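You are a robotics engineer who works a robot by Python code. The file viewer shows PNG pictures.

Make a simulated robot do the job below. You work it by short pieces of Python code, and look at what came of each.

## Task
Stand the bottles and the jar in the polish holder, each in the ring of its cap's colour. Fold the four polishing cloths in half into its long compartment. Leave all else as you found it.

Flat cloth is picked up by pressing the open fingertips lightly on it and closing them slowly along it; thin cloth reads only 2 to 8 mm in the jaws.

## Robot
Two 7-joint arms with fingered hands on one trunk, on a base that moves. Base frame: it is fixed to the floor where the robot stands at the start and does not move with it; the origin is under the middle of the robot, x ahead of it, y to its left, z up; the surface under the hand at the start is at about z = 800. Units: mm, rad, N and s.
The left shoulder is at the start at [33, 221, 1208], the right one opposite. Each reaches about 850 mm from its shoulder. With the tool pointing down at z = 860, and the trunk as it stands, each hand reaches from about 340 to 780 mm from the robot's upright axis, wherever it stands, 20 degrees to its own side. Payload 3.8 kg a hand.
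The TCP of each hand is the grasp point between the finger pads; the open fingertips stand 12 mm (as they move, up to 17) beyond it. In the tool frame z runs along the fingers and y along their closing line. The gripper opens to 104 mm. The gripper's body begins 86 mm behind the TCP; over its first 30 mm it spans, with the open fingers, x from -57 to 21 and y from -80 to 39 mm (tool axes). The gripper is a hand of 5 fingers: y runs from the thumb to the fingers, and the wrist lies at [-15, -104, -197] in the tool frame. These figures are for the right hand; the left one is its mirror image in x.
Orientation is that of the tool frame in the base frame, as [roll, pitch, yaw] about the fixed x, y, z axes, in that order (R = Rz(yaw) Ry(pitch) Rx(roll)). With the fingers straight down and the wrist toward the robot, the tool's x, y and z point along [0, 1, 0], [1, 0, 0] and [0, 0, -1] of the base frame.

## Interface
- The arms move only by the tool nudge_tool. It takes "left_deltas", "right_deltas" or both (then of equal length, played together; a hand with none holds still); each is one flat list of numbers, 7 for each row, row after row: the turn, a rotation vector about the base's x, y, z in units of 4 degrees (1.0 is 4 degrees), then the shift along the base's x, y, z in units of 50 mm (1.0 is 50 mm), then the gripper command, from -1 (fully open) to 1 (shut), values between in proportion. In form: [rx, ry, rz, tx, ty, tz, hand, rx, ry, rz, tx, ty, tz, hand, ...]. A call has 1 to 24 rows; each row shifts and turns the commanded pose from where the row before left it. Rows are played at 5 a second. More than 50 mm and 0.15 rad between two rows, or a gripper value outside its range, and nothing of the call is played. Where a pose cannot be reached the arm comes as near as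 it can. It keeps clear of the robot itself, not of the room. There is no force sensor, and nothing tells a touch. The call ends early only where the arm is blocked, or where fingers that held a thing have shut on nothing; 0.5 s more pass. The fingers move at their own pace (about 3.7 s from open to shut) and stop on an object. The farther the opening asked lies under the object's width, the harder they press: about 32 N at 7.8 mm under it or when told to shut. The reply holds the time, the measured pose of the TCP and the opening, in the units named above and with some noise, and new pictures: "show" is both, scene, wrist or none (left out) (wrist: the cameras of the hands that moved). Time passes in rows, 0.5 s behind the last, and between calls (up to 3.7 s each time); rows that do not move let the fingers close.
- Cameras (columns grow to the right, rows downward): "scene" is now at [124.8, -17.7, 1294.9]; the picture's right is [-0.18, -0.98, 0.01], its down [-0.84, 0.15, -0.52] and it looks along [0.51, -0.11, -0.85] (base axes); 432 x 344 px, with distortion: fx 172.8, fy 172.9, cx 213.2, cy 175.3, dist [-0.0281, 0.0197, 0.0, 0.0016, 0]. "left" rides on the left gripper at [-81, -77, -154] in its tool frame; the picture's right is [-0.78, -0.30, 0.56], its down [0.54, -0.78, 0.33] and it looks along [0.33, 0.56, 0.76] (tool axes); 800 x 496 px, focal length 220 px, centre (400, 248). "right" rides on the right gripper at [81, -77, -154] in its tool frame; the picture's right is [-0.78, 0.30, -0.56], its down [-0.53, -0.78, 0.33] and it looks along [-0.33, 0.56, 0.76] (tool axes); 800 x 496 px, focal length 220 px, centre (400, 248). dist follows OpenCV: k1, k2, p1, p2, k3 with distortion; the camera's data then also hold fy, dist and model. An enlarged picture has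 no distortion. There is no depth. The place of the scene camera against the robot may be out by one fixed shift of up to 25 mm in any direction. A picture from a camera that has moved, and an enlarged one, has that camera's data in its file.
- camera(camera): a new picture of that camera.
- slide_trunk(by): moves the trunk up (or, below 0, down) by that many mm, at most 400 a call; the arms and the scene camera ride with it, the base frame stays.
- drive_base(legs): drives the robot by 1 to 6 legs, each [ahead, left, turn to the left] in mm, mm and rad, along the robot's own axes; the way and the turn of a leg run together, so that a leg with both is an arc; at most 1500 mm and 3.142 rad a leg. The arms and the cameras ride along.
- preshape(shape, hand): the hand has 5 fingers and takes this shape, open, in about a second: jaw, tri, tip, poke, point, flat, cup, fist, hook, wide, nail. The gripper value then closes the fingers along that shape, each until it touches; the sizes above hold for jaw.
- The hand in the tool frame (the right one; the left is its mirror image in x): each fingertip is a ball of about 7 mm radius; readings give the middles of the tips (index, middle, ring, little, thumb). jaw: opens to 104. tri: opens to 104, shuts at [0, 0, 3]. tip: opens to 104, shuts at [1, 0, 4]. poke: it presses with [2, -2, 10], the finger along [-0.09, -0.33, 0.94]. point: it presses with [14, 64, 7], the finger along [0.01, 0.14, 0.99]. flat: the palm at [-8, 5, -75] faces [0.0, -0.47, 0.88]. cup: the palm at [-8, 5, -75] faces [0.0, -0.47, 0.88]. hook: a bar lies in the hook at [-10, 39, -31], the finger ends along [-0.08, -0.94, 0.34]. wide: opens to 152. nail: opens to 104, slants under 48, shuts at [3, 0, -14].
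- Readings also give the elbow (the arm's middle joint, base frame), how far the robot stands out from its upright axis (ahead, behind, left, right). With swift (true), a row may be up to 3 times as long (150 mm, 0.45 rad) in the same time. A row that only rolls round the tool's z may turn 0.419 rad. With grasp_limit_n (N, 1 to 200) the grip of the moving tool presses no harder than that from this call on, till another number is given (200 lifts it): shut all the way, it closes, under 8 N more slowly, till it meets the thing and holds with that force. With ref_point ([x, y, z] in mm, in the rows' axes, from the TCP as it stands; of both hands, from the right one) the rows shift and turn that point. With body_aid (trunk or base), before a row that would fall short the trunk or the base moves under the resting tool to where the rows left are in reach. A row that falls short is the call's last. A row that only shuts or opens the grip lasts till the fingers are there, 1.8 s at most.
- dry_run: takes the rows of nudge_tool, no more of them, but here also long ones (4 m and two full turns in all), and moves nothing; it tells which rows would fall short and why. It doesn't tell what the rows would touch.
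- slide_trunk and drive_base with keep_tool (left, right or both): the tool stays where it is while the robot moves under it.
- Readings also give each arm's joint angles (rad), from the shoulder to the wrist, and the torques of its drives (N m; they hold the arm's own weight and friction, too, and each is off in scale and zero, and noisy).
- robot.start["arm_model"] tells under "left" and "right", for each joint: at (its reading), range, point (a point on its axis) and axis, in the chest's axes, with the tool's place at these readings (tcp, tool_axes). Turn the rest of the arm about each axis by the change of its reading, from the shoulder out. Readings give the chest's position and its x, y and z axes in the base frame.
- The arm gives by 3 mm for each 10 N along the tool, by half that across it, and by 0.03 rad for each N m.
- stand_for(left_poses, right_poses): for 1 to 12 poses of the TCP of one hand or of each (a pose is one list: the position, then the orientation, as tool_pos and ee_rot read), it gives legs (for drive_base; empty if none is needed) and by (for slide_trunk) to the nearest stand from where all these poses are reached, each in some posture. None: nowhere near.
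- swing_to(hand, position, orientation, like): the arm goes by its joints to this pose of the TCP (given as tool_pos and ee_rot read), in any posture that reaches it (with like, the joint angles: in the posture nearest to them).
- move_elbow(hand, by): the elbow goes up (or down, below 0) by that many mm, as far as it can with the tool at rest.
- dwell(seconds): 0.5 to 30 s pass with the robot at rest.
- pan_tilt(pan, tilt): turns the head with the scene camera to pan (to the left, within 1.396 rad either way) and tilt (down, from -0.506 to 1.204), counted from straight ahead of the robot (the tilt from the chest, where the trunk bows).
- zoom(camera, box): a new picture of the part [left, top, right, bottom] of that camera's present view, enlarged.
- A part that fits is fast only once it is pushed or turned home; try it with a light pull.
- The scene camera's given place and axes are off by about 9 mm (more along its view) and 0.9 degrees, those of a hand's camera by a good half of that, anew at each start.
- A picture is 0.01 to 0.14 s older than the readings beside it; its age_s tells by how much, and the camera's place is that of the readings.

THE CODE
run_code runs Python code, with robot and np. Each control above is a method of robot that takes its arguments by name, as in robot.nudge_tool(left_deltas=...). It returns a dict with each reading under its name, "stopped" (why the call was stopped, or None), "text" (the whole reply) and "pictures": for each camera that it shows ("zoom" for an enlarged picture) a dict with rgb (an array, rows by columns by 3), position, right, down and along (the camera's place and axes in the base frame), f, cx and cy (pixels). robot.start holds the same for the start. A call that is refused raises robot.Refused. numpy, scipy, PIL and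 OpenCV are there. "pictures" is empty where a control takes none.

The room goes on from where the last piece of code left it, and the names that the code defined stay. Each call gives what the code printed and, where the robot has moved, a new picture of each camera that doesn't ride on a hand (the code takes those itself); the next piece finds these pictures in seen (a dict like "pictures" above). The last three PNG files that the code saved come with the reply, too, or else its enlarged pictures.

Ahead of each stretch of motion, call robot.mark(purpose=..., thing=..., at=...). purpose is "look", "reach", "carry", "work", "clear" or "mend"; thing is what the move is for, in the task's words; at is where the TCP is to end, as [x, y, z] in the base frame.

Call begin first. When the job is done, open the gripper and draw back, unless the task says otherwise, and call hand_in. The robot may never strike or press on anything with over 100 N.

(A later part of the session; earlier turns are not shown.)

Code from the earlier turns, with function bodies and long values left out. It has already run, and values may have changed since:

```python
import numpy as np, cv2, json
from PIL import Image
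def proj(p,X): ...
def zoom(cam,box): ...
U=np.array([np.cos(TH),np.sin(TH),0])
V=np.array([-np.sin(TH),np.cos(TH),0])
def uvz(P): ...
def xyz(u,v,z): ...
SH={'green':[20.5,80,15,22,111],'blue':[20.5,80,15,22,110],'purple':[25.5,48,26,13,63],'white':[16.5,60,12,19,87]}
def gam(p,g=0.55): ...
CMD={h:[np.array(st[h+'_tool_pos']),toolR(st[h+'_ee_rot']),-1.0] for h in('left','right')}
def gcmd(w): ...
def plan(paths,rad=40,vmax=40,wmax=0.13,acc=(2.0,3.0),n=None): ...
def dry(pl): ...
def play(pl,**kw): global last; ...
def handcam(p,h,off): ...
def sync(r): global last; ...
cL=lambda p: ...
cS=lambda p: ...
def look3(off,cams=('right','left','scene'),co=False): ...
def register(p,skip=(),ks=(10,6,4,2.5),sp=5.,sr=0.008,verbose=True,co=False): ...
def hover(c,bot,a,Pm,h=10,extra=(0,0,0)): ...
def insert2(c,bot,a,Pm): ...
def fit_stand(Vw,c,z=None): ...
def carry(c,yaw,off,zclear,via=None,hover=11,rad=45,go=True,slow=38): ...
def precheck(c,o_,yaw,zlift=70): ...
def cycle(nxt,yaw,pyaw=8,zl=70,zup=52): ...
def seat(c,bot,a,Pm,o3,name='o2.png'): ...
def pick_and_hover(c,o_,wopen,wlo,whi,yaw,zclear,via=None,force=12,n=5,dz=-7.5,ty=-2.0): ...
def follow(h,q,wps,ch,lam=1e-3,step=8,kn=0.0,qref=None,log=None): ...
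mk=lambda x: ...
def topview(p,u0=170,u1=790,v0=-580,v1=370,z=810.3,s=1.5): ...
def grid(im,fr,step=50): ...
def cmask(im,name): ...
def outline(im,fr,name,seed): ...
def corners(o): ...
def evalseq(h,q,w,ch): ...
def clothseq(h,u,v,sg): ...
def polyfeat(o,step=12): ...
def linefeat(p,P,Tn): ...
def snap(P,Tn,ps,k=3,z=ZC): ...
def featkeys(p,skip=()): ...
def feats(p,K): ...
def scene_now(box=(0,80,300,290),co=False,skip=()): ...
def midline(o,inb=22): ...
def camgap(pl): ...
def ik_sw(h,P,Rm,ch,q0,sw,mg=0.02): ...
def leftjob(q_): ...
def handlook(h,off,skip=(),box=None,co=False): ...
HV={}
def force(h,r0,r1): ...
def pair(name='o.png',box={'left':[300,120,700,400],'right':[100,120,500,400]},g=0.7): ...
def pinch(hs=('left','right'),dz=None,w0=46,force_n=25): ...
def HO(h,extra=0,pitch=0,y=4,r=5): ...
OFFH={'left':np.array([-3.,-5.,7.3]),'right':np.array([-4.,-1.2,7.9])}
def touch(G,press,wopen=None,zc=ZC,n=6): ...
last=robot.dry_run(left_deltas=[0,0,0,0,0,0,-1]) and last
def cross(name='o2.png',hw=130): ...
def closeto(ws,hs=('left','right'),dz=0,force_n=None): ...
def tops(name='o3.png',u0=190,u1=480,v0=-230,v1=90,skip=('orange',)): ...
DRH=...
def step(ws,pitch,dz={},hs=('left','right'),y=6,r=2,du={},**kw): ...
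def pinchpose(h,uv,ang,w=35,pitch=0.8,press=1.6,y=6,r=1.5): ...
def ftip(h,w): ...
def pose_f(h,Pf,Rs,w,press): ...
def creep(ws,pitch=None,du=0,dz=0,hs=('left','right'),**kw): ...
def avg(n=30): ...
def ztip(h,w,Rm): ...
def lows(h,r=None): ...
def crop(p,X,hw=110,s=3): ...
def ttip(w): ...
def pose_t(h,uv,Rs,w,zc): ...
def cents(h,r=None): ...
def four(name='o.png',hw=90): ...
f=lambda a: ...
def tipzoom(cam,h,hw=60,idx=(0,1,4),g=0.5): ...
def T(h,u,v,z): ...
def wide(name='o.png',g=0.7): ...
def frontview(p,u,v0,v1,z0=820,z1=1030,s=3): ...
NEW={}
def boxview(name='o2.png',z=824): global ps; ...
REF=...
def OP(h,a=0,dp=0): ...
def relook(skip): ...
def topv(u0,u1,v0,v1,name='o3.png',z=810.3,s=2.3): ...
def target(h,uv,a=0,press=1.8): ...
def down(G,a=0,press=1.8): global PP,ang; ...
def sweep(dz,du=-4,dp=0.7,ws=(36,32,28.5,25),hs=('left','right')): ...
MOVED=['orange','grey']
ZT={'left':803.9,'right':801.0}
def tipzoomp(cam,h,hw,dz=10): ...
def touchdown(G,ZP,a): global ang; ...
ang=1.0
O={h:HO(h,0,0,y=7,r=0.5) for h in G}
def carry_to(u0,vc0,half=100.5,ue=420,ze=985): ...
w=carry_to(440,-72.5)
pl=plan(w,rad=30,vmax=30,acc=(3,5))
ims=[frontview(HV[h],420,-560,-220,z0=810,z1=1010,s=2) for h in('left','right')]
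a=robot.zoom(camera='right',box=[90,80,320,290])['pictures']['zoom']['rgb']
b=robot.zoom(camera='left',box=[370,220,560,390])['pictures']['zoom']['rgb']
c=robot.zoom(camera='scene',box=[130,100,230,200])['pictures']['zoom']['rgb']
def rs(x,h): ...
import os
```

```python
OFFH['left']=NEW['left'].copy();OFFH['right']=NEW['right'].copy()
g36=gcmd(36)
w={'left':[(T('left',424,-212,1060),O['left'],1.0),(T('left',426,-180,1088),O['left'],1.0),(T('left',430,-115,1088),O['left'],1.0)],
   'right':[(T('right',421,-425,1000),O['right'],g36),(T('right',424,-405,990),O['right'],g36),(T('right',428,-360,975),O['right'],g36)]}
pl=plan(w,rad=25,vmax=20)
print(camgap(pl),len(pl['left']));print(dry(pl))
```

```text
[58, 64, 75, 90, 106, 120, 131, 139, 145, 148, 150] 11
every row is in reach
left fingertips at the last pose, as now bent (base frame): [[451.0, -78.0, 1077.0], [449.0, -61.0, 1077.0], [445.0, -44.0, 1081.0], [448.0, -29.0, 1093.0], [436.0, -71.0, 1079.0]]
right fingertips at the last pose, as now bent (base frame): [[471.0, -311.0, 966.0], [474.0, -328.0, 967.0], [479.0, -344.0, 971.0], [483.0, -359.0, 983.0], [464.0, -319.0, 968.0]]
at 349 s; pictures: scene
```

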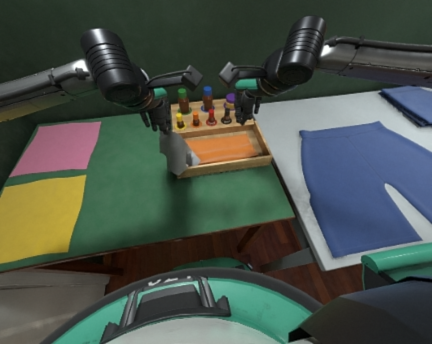

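```python
robot.mark(purpose="mend",thing="grey polishing cloth",at=[float(x) for x in w['left'][-1][0]])
r=play(pl)
def shots(bl=None,br=None,bs=None):
    ims=[]
    for cam,b in (('right',br),('left',bl),('scene',bs)):
        p=(robot.zoom(camera=cam,box=b)['pictures']['zoom'] if b else robot.camera(camera=cam)['pictures'][cam])
        SH[cam]=p;Image.fromarray(p['rgb']).save('z_%s.png'%cam)
SH={}
shots(bs=[70,80,230,220])
```

```text
left [443.8, -71.4, 1081.9] err [-0.5 -0.4 -0.1] [-0.  -0.2  0.3] open 2.4 elbow [166.1, 211.0, 1184.1] q [1.466, 0.939, -1.147, 2.14, 1.072, -1.511, 1.002] tq [10.52, 0.63, 5.43, -1.91, -0.92, 0.45, 0.15]
right [468.8, -317.8, 970.5] err [-0.3 -1.  -0.3] [ 0.1 -0.1 -0.2] open 32.8 elbow [255.9, -666.1, 1178.8] q [1.497, 0.944, -1.532, 2.149, 0.857, -1.26, 1.194] tq [9.55, 1.36, 7.94, 1.22, -0.7, 0.22, -0.01]
t 351.6 stopped None chest [-20.7, -251.8, 1210.8] base [-11.7, -250.6, 0.103]
at 353 s; pictures: scene, z_right.png, z_left.png, z_scene.png
```

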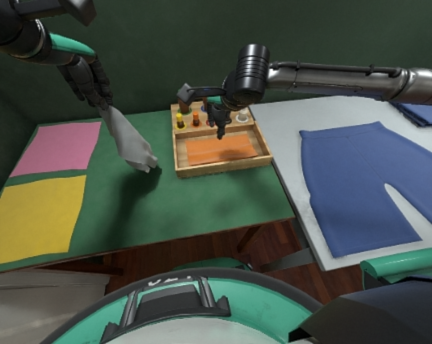

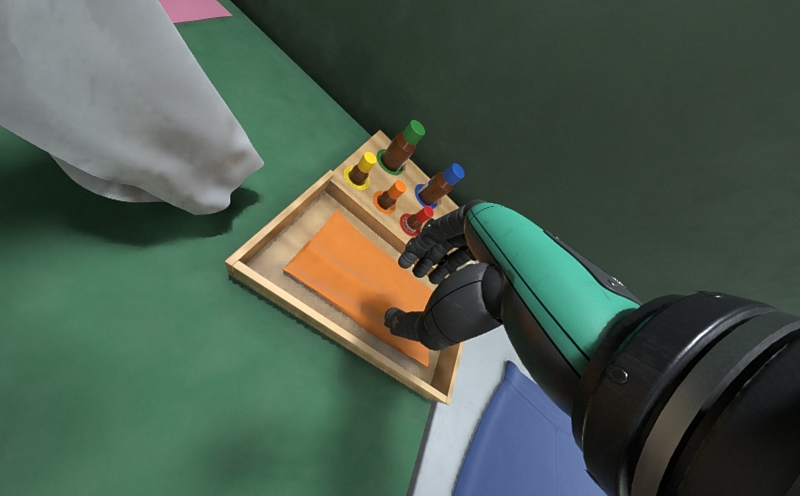

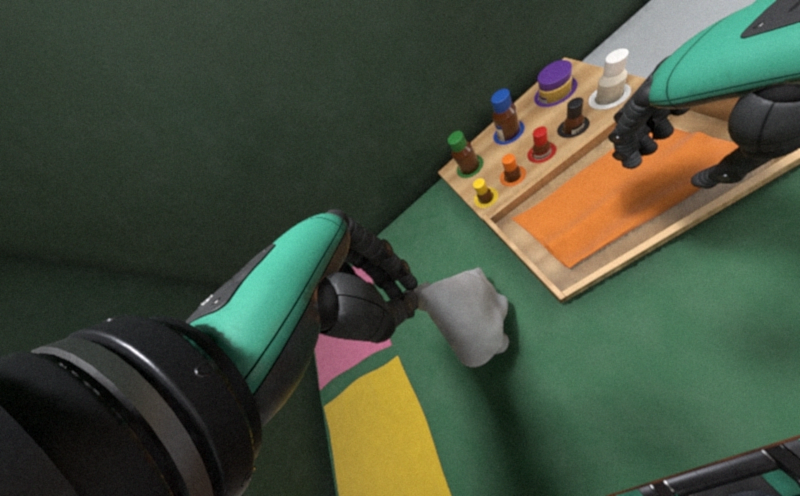

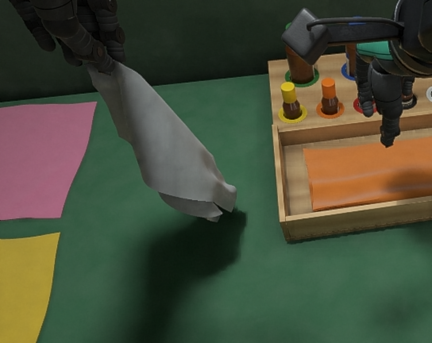

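```python
shots(bl=[400,240,560,390],br=[0,0,300,260],bs=[100,110,170,185])
```

```text
at 358 s; pictures: z_right.png, z_left.png, z_scene.png
```

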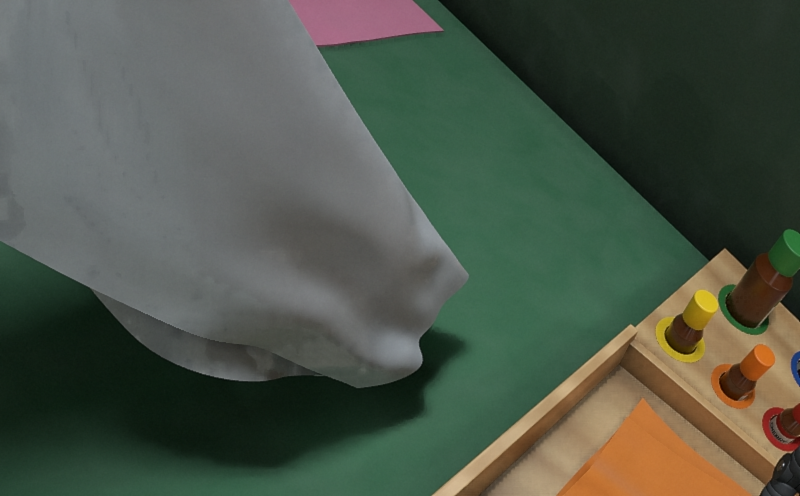

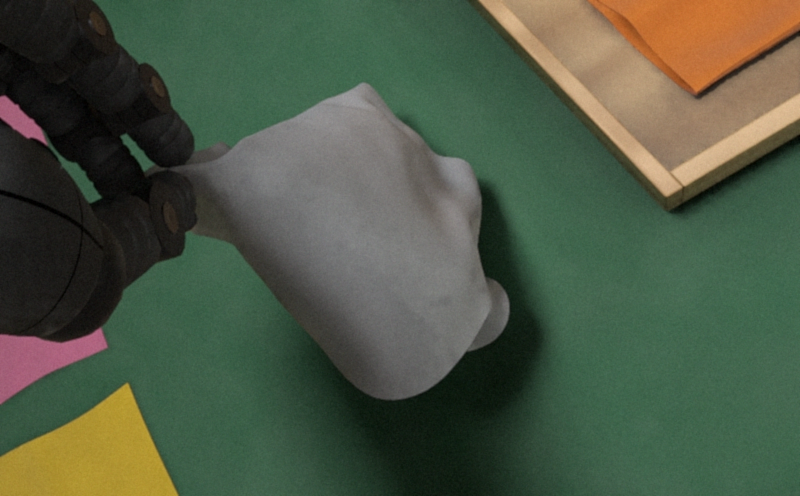

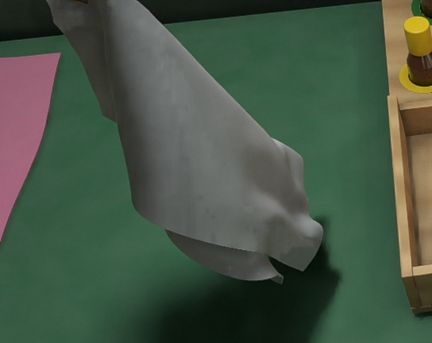

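```python
cr=handcam(SH['right'],'right',OFFH['right']);cl=handcam(SH['left'],'left',OFFH['left']);cs=cS(SH['scene'])
def t3(*obs):
    A=np.zeros((3,3));b=np.zeros(3);L=[]
    for p,x,y in obs:
        d=np.array(p['along'])+np.array(p['right'])*(x-p['cx'])/p['f']+np.array(p['down'])*(y-p['cy'])/p['f'];d/=np.linalg.norm(d)
        M=np.eye(3)-np.outer(d,d);A+=M;b+=M@np.array(p['position']);L.append((M,np.array(p['position'])))
    X=np.linalg.solve(A,b);return uvz(X).round(1),[round(float(np.linalg.norm(M@(X-o))),1) for M,o in L]
print('A',t3((cr,468,278),(cl,365,84),(cs,303,157)))
print('A2',t3((cr,468,278),(cl,365,84)))
print('bump',t3((cr,421,362),(cl,470,170),(cs,321,230)))
print('B',t3((cr,360,387),(cs,303,271)))
print('C',t3((cl,470,350),(cs,283,282)))
print('tcp',uvz(np.array(last['left_tool_pos'])+OFFH['left']))
```

```text
A (array([ 501.9, -156. ,  878. ]), [5.0, 3.2, 7.9])
A2 (array([ 500.8, -153.4,  883. ]), [0.9, 0.9])
bump (array([ 447.7, -167.8,  856.1]), [4.6, 2.3, 3.5])
B (array([ 426.1, -151.2,  836.6]), [1.7, 1.7])
C (array([ 380.7, -138.1,  885.4]), [15.1, 15.1])
tcp [ 429.42066569 -115.31558562 1087.90873089]
at 358 s; pictures: none, as the robot has not moved
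```

```python
OFFH['left']=np.array([-4.5,-3.5,6.5]);OFFH['right']=np.array([-5.5,-1,4.3])
Pr=CMD['right'][0].copy()
w={'left':[(T('left',388,-112,1064),O['left'],1.0),(T('left',410,-62,1000),O['left'],1.0),(T('left',434,4,920),O['left'],1.0),(T('left',446,46,862),O['left'],1.0)],
   'right':[(Pr,O['right'],g36),(T('right',432,-335,972),O['right'],g36),(T('right',440,-265,960),O['right'],g36),(T('right',445,-205,945),O['right'],g36)]}
pl=plan(w,rad=25,vmax=20)
print(camgap(pl),len(pl['left']));d=dry(pl);print(d)
```

```text
[148, 145, 141, 138, 135, 133, 131, 130, 129, 129, 129, 130, 131, 132, 133, 135, 136, 137] 18
every row is in reach
left fingertips at the last pose, as now bent (base frame): [[450.0, 87.0, 851.0], [448.0, 104.0, 851.0], [445.0, 121.0, 855.0], [447.0, 136.0, 867.0], [435.0, 94.0, 853.0]]
right fingertips at the last pose, as now bent (base frame): [[491.0, -148.0, 937.0], [495.0, -164.0, 937.0], [500.0, -181.0, 941.0], [505.0, -194.0, 952.0], [443.0, -165.0, 937.0]]
at 358 s; pictures: scene
```

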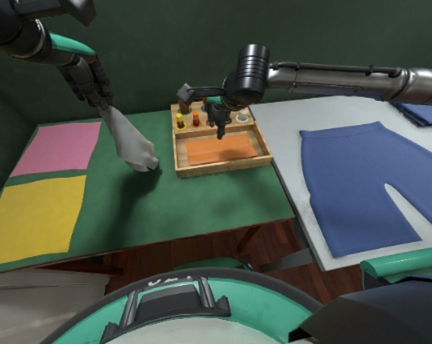

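```python
robot.mark(purpose="mend",thing="grey polishing cloth",at=[float(x) for x in w['left'][-1][0]])
r=play(pl)
relook(tuple(MOVED))
topv(280,560,-240,100,z=815)
shots(br=[100,150,420,420],bs=[70,110,190,210])
```

```text
left [443.3, 93.3, 855.5] err [-0.4 -0.5 -0. ] [-0.   0.2 -0.2] open 2.4 elbow [59.1, 253.0, 1152.0] q [1.042, 1.297, -1.347, 1.932, 0.841, -0.764, 0.773] tq [8.35, 5.82, 5.5, -0.48, -0.64, 0.76, 0.11]
right [469.0, -159.0, 940.6] err [ 0.3 -0.5 -0.1] [ 0.1 -0.  -0.1] open 32.8 elbow [324.0, -523.9, 1155.0] q [1.463, 0.396, -1.576, 1.808, 0.752, -1.372, 1.379] tq [11.26, 0.07, 7.88, 1.69, -0.88, 0.09, 0.14]
t 361.6 stopped None chest [-20.8, -251.6, 1211.1] base [-11.7, -250.6, 0.103]
reg [-3.4 -2.1  1.4] [-0.1   0.12 -0.26] n 82 inl 80 med 0.17
true-told [-7.9 -6.2  7.7] [-0.1   0.12 -0.26]
left tcp [441.9  43.2 863.2] tips [[448.0, 35.9, 858.6], [448.1, 53.3, 858.7], [450.3, 85.8, 874.9], [433.9, 44.2, 861.1]]
reg [-0.4 -2.4 -1.1] [-0.35 -0.12  0.53] n 113 inl 112 med 0.25
true-told [-5.  -3.5  3.7] [-0.35 -0.12  0.53]
right tcp [ 445.5 -208.   944.3] tips [[469.5, -198.5, 940.4], [471.7, -215.0, 940.4], [477.6, -246.7, 956.0], [419.9, -211.4, 940.3]]
at 362 s; pictures: scene, z_right.png, z_left.png, z_scene.png
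```

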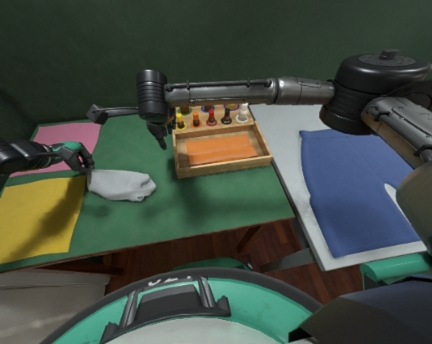

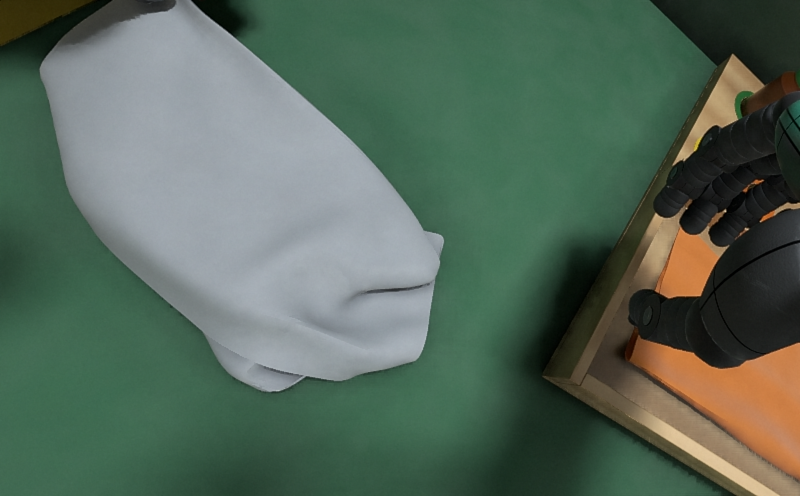

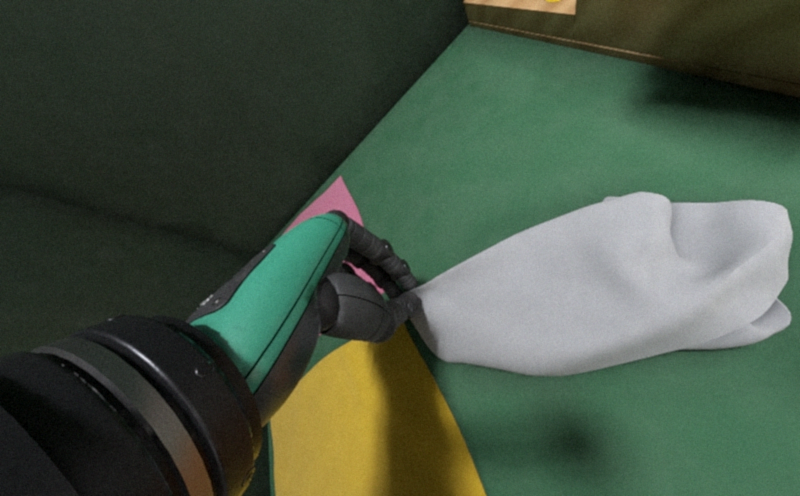

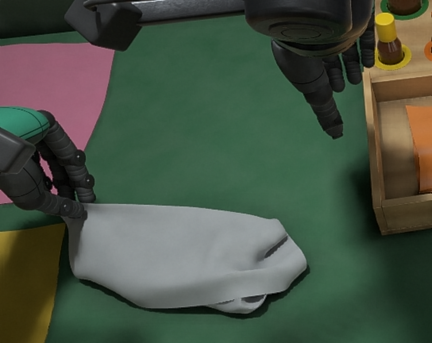

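```python
topv(280,500,-220,80,z=820,s=2.6,name='o3.png')
p1=zoom('right',[190,250,350,370]);p2=zoom('left',[590,170,800,370])
Image.fromarray(gam(p1,1.4)['rgb']).save('z1.png');Image.fromarray(gam(p2,1.4)['rgb']).save('z2.png')
```

```text
at 362 s; pictures: o3.png, z1.png, z2.png
```

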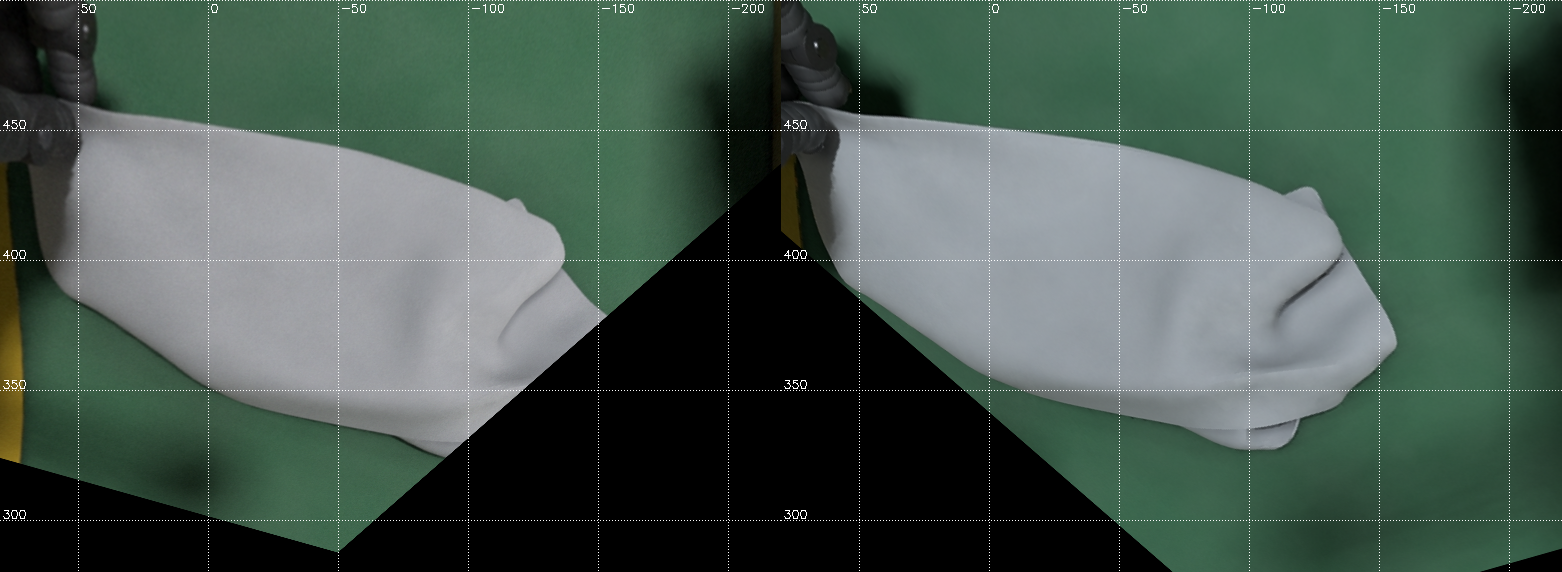

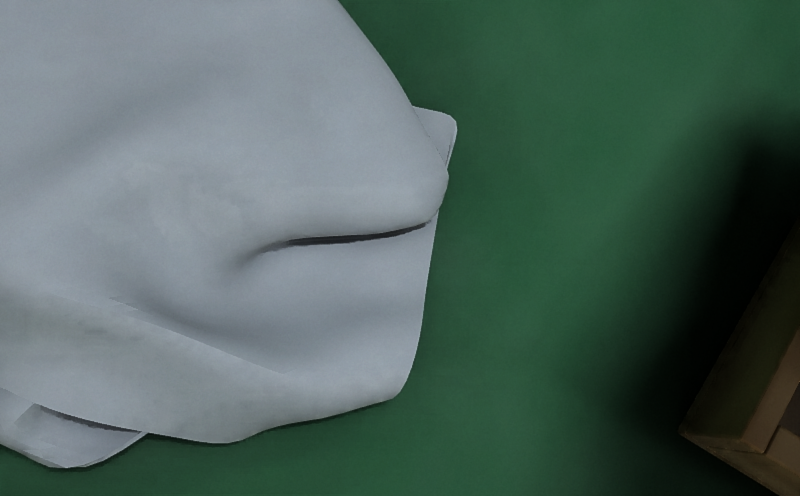

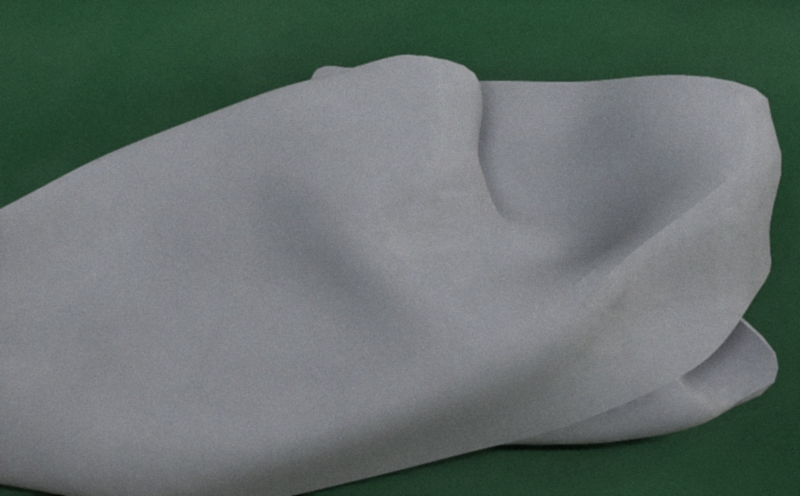

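```python
OFFH['left']=np.array([-6.,-5.5,7.]);OFFH['right']=np.array([-5,-3,4.])
w={'left':[(T('left',445,54,905),O['left'],1.0),(T('left',450,85,942),O['left'],1.0),(T('left',453,115,952),O['left'],1.0)],
   'right':[(T('right',444,-200,943),O['right'],g36),(T('right',440,-175,938),O['right'],g36),(T('right',436,-150,930),O['right'],g36)]}
pl=plan(w,rad=20,vmax=18)
print(camgap(pl),len(pl['left']));d=dry(pl);print(d)
if 'every row' in str(d) or d is None:
    robot.mark(purpose="mend",thing="grey polishing cloth",at=[float(x) for x in w['left'][-1][0]])
    r=play(pl)
    shots(br=[60,100,380,380],bl=[390,200,710,420],bs=[60,110,180,210])
```

```text
[134, 127, 120, 116, 115, 116, 118, 121, 123, 124] 10
every row is in reach
left fingertips at the last pose, as now bent (base frame): [[452.0, 159.0, 941.0], [450.0, 176.0, 941.0], [446.0, 193.0, 944.0], [449.0, 208.0, 956.0], [437.0, 165.0, 943.0]]
right fingertips at the last pose, as now bent (base frame): [[476.0, -92.0, 922.0], [480.0, -109.0, 922.0], [485.0, -125.0, 926.0], [490.0, -138.0, 938.0], [428.0, -109.0, 922.0]]
left [444.6, 165.1, 945.1] err [-0.7 -0.1  0.1] [ 0.1  0.1 -0.2] open 2.4 elbow [23.9, 263.9, 1188.0] q [1.148, 1.457, -1.225, 1.901, 1.225, -0.836, 0.421] tq [8.45, 6.24, 6.24, -1.15, -0.38, 0.78, 0.12]
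right [453.0, -102.8, 925.8] err [-0.8 -0.1 -0.2] [ 0.1 -0.  -0.1] open 32.8 elbow [327.9, -470.1, 1145.9] q [1.44, 0.209, -1.599, 1.676, 0.719, -1.395, 1.436] tq [11.53, -0.62, 7.97, 1.5, -0.87, -0.03, 0.11]
t 363.9 stopped None chest [-20.8, -251.7, 1211.0] base [-11.7, -250.6, 0.103]
at 364 s; pictures: scene, z_right.png, z_left.png, z_scene.png
```

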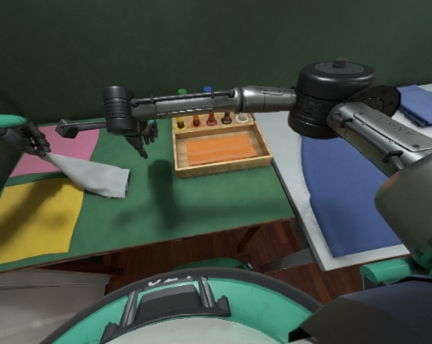

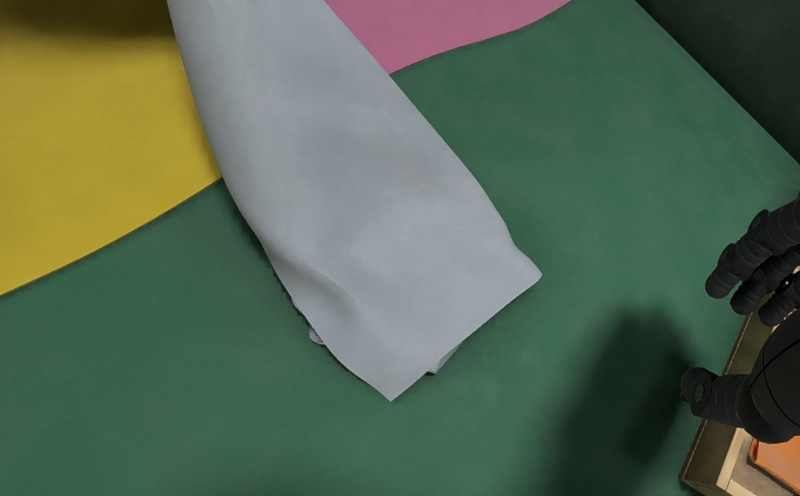

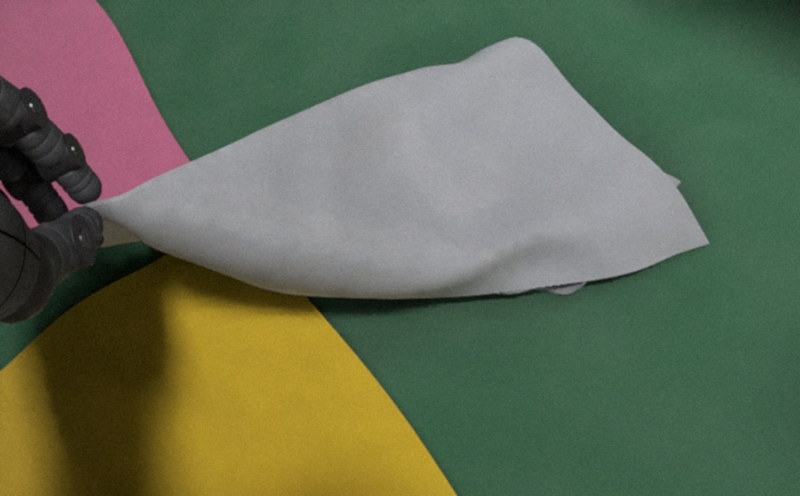

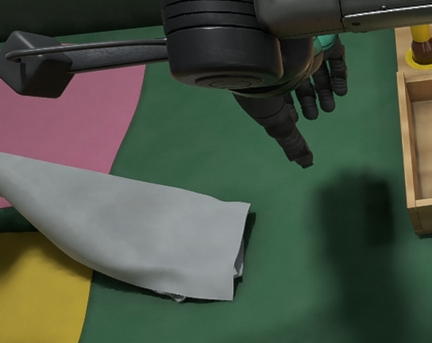

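```python
relook(tuple(MOVED))
ps=scene_now(box=(60,100,300,230),skip=tuple(MOVED))
# crop helper in calibrated mosaics
def around(p,P,hw,px=520):
    c=proj(p,P)[0];d=np.linalg.norm(np.array(p['position'])-P);s=hw*p['f']/((P-np.array(p['position']))@np.array(p['along']))
    k=px/(2*s);M=np.array([[k,0,px/2-k*c[0]],[0,k,px/2-k*c[1]]])
    q=dict(p);q['rgb']=cv2.warpAffine(p['rgb'],M,(px,px),flags=cv2.INTER_CUBIC);q['f']=p['f']*k;q['fy']=q['f'];q['cx']=p['cx']*k+M[0,2];q['cy']=p['cy']*k+M[1,2];return q
P=xyz(405,-60,818)
Q=[around(p,P,80) for p in(HV['left'],HV['right'],ps)]
Image.fromarray(np.hstack([q['rgb'] for q in Q])).save('o1.png')
```

```text
reg [ 2.  -1.3  0.2] [-0.12  0.41 -0.09] n 143 inl 142 med 0.15
true-told [-5.  -7.2  6.6] [-0.12  0.41 -0.09]
left tcp [453.2 113.2 951.7] tips [[459.2, 105.9, 947.1], [459.4, 123.4, 947.2], [461.5, 155.9, 963.5], [445.1, 114.2, 949.6]]
reg [-2.  -0.9 -0.4] [-0.38 -0.24  0.42] n 99 inl 98 med 0.2
true-told [-6.  -4.3  4.4] [-0.38 -0.24  0.42]
right tcp [ 434.1 -151.1  930.2] tips [[458.2, -141.7, 926.3], [460.3, -158.1, 926.3], [466.3, -189.9, 941.9], [408.5, -154.5, 926.2]]
reg [-0.5  1.6 -1. ] [-0.08 -0.09 -0.1 ] n 270 inl 266 med 0.28
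at 364 s; pictures: o1.png
```

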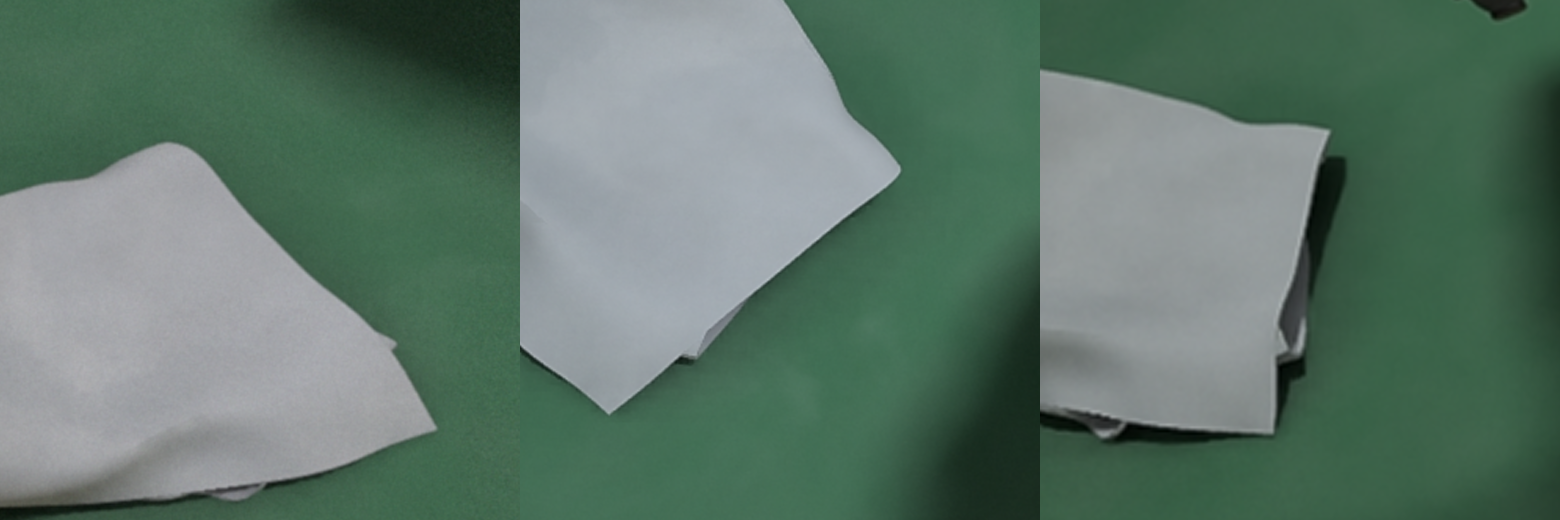

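```python
print('B',t3((Q[0],437,429),(Q[1],89,414),(Q[2],234,433)))
print('A',t3((Q[0],180,144),(Q[1],381,169),(Q[2],290,130)))
print('A rs',t3((Q[1],381,169),(Q[2],290,130)))
print('notch',t3((Q[0],90,178),(Q[1],328,110),(Q[2],195,121)))
print('under',t3((Q[0],397,346),(Q[1],174,360),(Q[2],258,358)))
print('peek',t3((Q[0],245,499),(Q[2],68,438)))
P=xyz(440,-55,825)
Q2=[around(p,P,40) for p in(HV['left'],HV['right'],ps)]
P=xyz(375,-55,820)
Q3=[around(p,P,40) for p in(HV['left'],HV['right'],ps)]
Image.fromarray(np.vstack([np.hstack([q['rgb'] for q in Q2]),np.hstack([q['rgb'] for q in Q3])])).save('o1.png')
```

```text
B (array([350.1, -54.2, 811.2]), [0.3, 0.4, 0.1])
A (array([445. , -69.9, 829.3]), [1.3, 1.6, 0.5])
A rs (array([447.7, -69. , 825.7]), [0.4, 0.4])
notch (array([449.6, -44.3, 834.5]), [0.4, 1.3, 0.9])
under (array([370.2, -62. , 818.6]), [0.5, 0.8, 0.4])
peek (array([355.6,  -7.9, 813.3]), [0.1, 0.1])
at 364 s; pictures: o1.png
```

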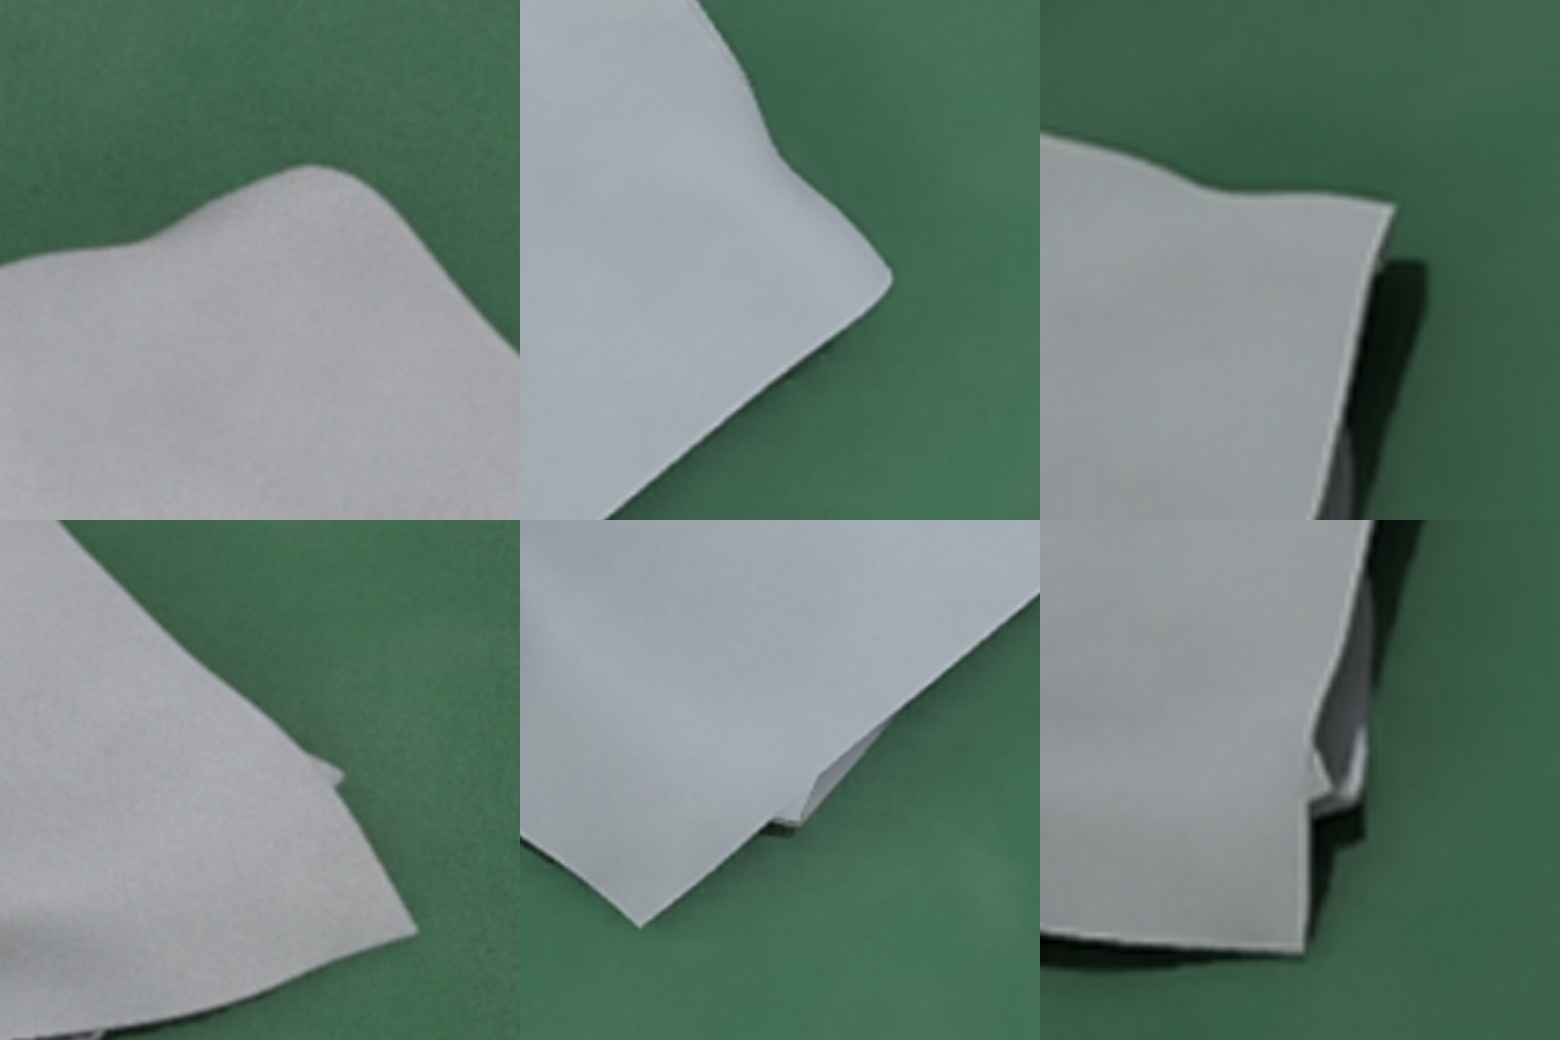

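```python
print(ang,REF,ZT,last['right_fingertips'])
OFFH['left']=NEW['left'].copy();OFFH['right']=NEW['right'].copy()
for rr in (-4,0,4):
    Rs=HO('right',ang,-10,7,rr);print(rr,(np.array(last['right_fingertips'])@Rs.T)[:,2].round(1))
```

```text
1.0 {'left': {'off': array([-2.8 , -5.  ,  7.55]), 'rot': array([ 0.08,  0.26, -0.17]), 'z': 814.2, 'p': 0.9, 'r': -1.3}, 'right': {'off': array([-3.3, -1.9,  7.1]), 'rot': array([ 0.16, -0.46,  0.29]), 'z': 811.0, 'p': 1.6, 'r': 0.3}} {'left': 803.9, 'right': 802.3} [[6.5, 25.0, 4.0], [-10.1, 25.2, 3.8], [-28.7, 25.7, -0.4], [-42.2, 27.3, -12.1], [-0.3, -25.8, 4.0]]
-4 [-8.7 -7.4 -2.1 10.   0.6]
0 [-8.3 -8.1 -4.1  7.2  0.5]
4 [-7.8 -8.8 -6.   4.2  0.5]
at 364 s; pictures: none, as the robot has not moved
```

```python
Rd=HO('right',1.0,-10,7,-5)
tipI=np.array([6.5,25.0,4.0])
def ipose(u,v,press):
    P=xyz(u,v,0)-OFFH['right']-DRH['right']@Rd@tipI;P[2]=802.5-((DRH['right']@Rd@tipI)[2]-7)-press;return P
Pl=CMD['left'][0].copy()
w={'right':[(ipose(365,-60,-60),Rd,g36),(ipose(356.5,-46.5,-30),Rd,g36),(ipose(356.5,-46.5,-9),Rd,g36)]}
pl=plan(w,rad=20,vmax=30)
print(dry(pl),camgap({'left':[CMD['left']]*len(pl['right']),'right':pl['right']}))
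robot.mark(purpose="mend",thing="grey polishing cloth",at=[float(x) for x in ipose(356.5,-46.5,2)])
r=play(pl);r_free=r
print(cents('right'))
relook(tuple(MOVED))
Q=[around(p,xyz(360,-48,815),45) for p in(HV['left'],HV['right'])]
Image.fromarray(np.hstack([q['rgb'] for q in Q])).save('o1.png')
```

```text
every row is in reach
right fingertips at the last pose, as now bent (base frame): [[365.0, -8.0, 819.0], [369.0, -24.0, 820.0], [375.0, -40.0, 825.0], [382.0, -51.0, 838.0], [318.0, -25.0, 828.0]] [119, 108, 99, 97, 102, 115, 133, 144, 149]
right [343.7, -18.6, 826.6] err [ 0.1 -0.6 -0.6] [-0.1  0.1  0.2] open 32.8 elbow [276.9, -361.1, 1070.1] q [1.143, -0.183, -1.602, 1.346, 0.592, -1.525, 1.395] tq [9.37, -5.19, 6.32, 4.84, -0.65, 0.01, 0.11]
t 366.6 stopped None chest [-20.9, -251.7, 1210.6] base [-11.7, -250.6, 0.103]
[817.9 819.5 825.2 837.6 827. ]
reg [1.  0.5 0.7] [-0.13  0.41 -0.09] n 140 inl 136 med 0.14
true-told [-5.  -7.2  6.6] [-0.13  0.41 -0.09]
left tcp [453.1 113.3 951.9] tips [[459.1, 106.0, 947.3], [459.3, 123.4, 947.4], [461.4, 155.9, 963.7], [445.0, 114.3, 949.8]]
reg [-1.4 -2.6  1. ] [ 0.14 -0.46  0.52] n 40 inl 40 med 0.29
true-told [-5.4 -5.9  5.8] [ 0.14 -0.46  0.52]
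right tcp [334.1 -58.1 832.4] tips [[356.8, -48.7, 823.6], [359.7, -64.9, 825.2], [369.3, -94.4, 843.2], [308.4, -62.5, 833.1]]
at 367 s; pictures: scene, o1.png
```

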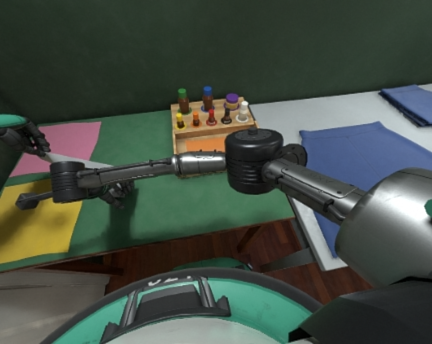

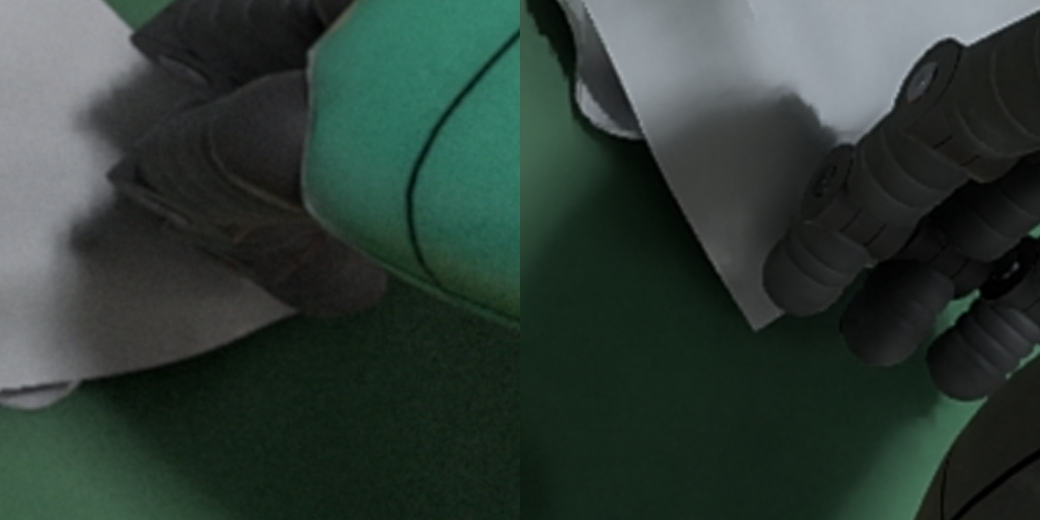

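```python
OFFH['right']=np.array([-5.4,-5.9,5.8])
seq={'right':[(ipose(356,-46,k),Rd,g36) for k in(-5,-1.5,0.8,1.6)]}
r=play(seq);print(force('right',r_free,r).round(1),cents('right'),r['right_fingertips'])
p=zoom('right',[300,230,460,350]);Image.fromarray(gam(p,0.8)['rgb']).save('z1.png')
```

```text
right [342.1, -16.8, 817.3] err [-0.4 -0.9  0.7] [-0.1  0.   0.2] open 32.8 elbow [274.0, -358.1, 1065.8] q [1.129, -0.192, -1.614, 1.325, 0.578, -1.508, 1.4] tq [8.83, -4.89, 5.7, 3.6, -0.59, 0.05, 0.11]
t 367.7 stopped None chest [-20.9, -251.8, 1210.5] base [-11.7, -250.6, 0.103]
[-0.9 -0.4  3. ] [808.6 810.2 815.9 828.3 817.7] [[6.5, 25.0, 4.0], [-10.1, 25.2, 3.8], [-28.7, 25.7, -0.4], [-42.2, 27.3, -12.1], [-0.3, -25.8, 4.0]]
at 368 s; pictures: scene, z1.png
```

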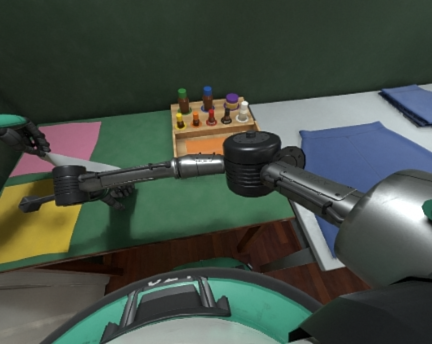

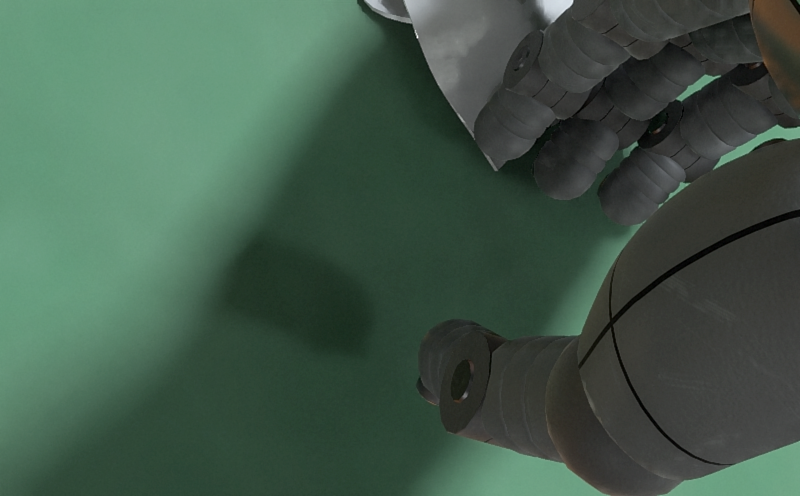

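```python
Pl=CMD['left'][0].copy()
ks=[0.04,0.14,0.28,0.43,0.58,0.73,0.86,0.96,1.0]
seq={'right':[(ipose(356-36*k,-46+2*k,2.2),Rd,g36) for k in ks],'left':[(Pl+(-34*U-4*V)*k,O['left'],1.0) for k in ks]}
robot.mark(purpose="mend",thing="grey polishing cloth",at=[float(x) for x in seq['right'][-1][0]])
r=play(seq);print(force('right',r_free,r).round(1),cents('right'))
shots(br=[180,60,480,340],bl=[500,180,760,400],bs=[80,140,170,220])
```

```text
right [306.9, -18.8, 815.8] err [ 0.5 -1.3 -0.2] [-0.1  0.   0.2] open 33.2 elbow [264.1, -361.0, 1048.0] q [1.056, -0.188, -1.604, 1.417, 0.501, -1.593, 1.438] tq [8.6, -6.1, 5.91, 5.15, -0.33, -0.07, 0.06]
left [411.9, 157.5, 944.9] err [ 0.1 -0.3 -0.1] [ 0.1  0.1 -0.2] open 2.4 elbow [-3.9, 266.1, 1200.1] q [1.124, 1.566, -1.232, 2.032, 1.204, -0.805, 0.478] tq [7.06, 5.41, 6.13, -2.06, -0.4, 0.76, 0.13]
t 369.9 stopped None chest [-20.5, -251.7, 1209.6] base [-11.7, -250.6, 0.103]
[ 1.7  0.6 -0.2] [807.2 808.7 814.4 826.8 816.2]
at 370 s; pictures: scene, z_right.png, z_left.png, z_scene.png
```

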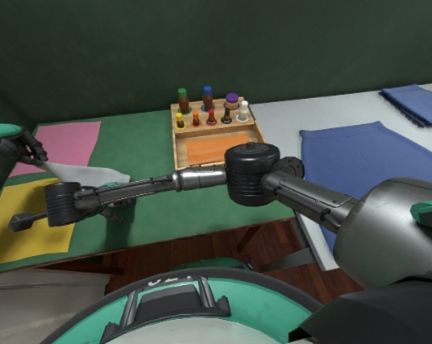

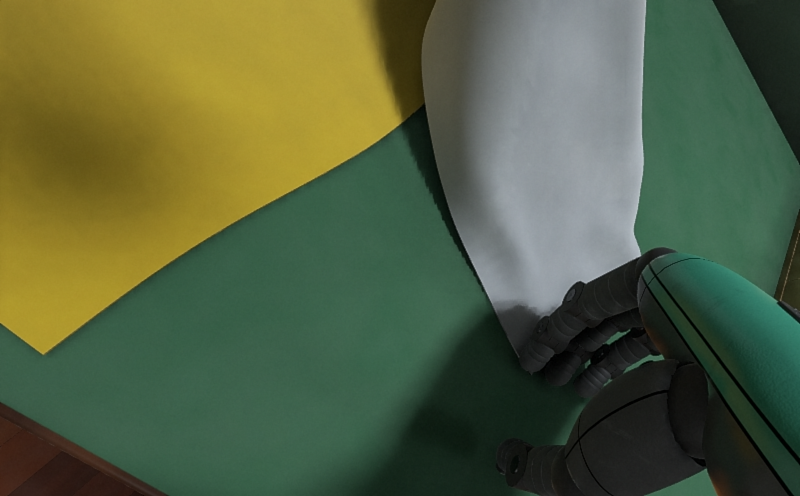

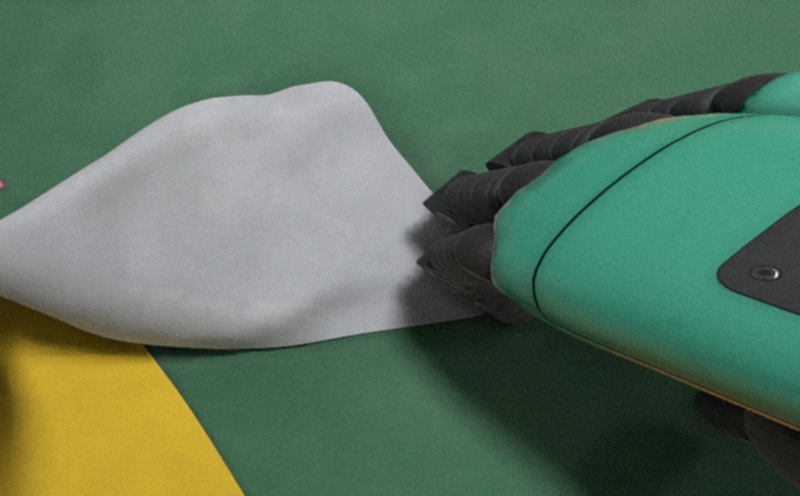

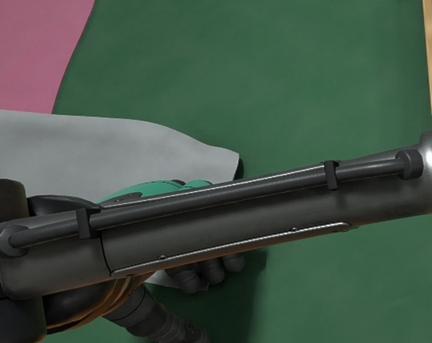

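```python
relook(tuple(MOVED))
ps=scene_now(box=(60,100,300,230),skip=tuple(MOVED))
P=xyz(410,-55,822)
Q=[around(p,P,60) for p in(HV['left'],HV['right'],ps)]
Image.fromarray(np.hstack([q['rgb'] for q in Q])).save('o1.png')
topv(290,470,-120,100,z=822,s=3)
```

```text
reg [1.7 0.3 0.9] [-0.14  0.46 -0.07] n 150 inl 149 med 0.16
true-told [-4.4 -7.4  6.7] [-0.14  0.46 -0.07]
left tcp [420.4 108.7 951.6] tips [[426.5, 101.4, 947.1], [426.7, 118.8, 947.1], [428.8, 151.3, 963.4], [412.4, 109.7, 949.5]]
reg [-0.4  0.1 -2.9] [ 0.14 -0.04  0.55] n 31 inl 31 med 0.13
true-told [-5.  -4.7  2.7] [ 0.14 -0.04  0.55]
right tcp [298.1 -53.5 818.5] tips [[320.5, -44.7, 809.8], [323.6, -60.4, 811.3], [333.2, -89.9, 829.3], [272.3, -57.9, 819.1]]
reg [ 0.2 -0.7  0.1] [0.03 0.02 0.05] n 391 inl 390 med 0.29
at 370 s; pictures: o1.png, o3.png
```

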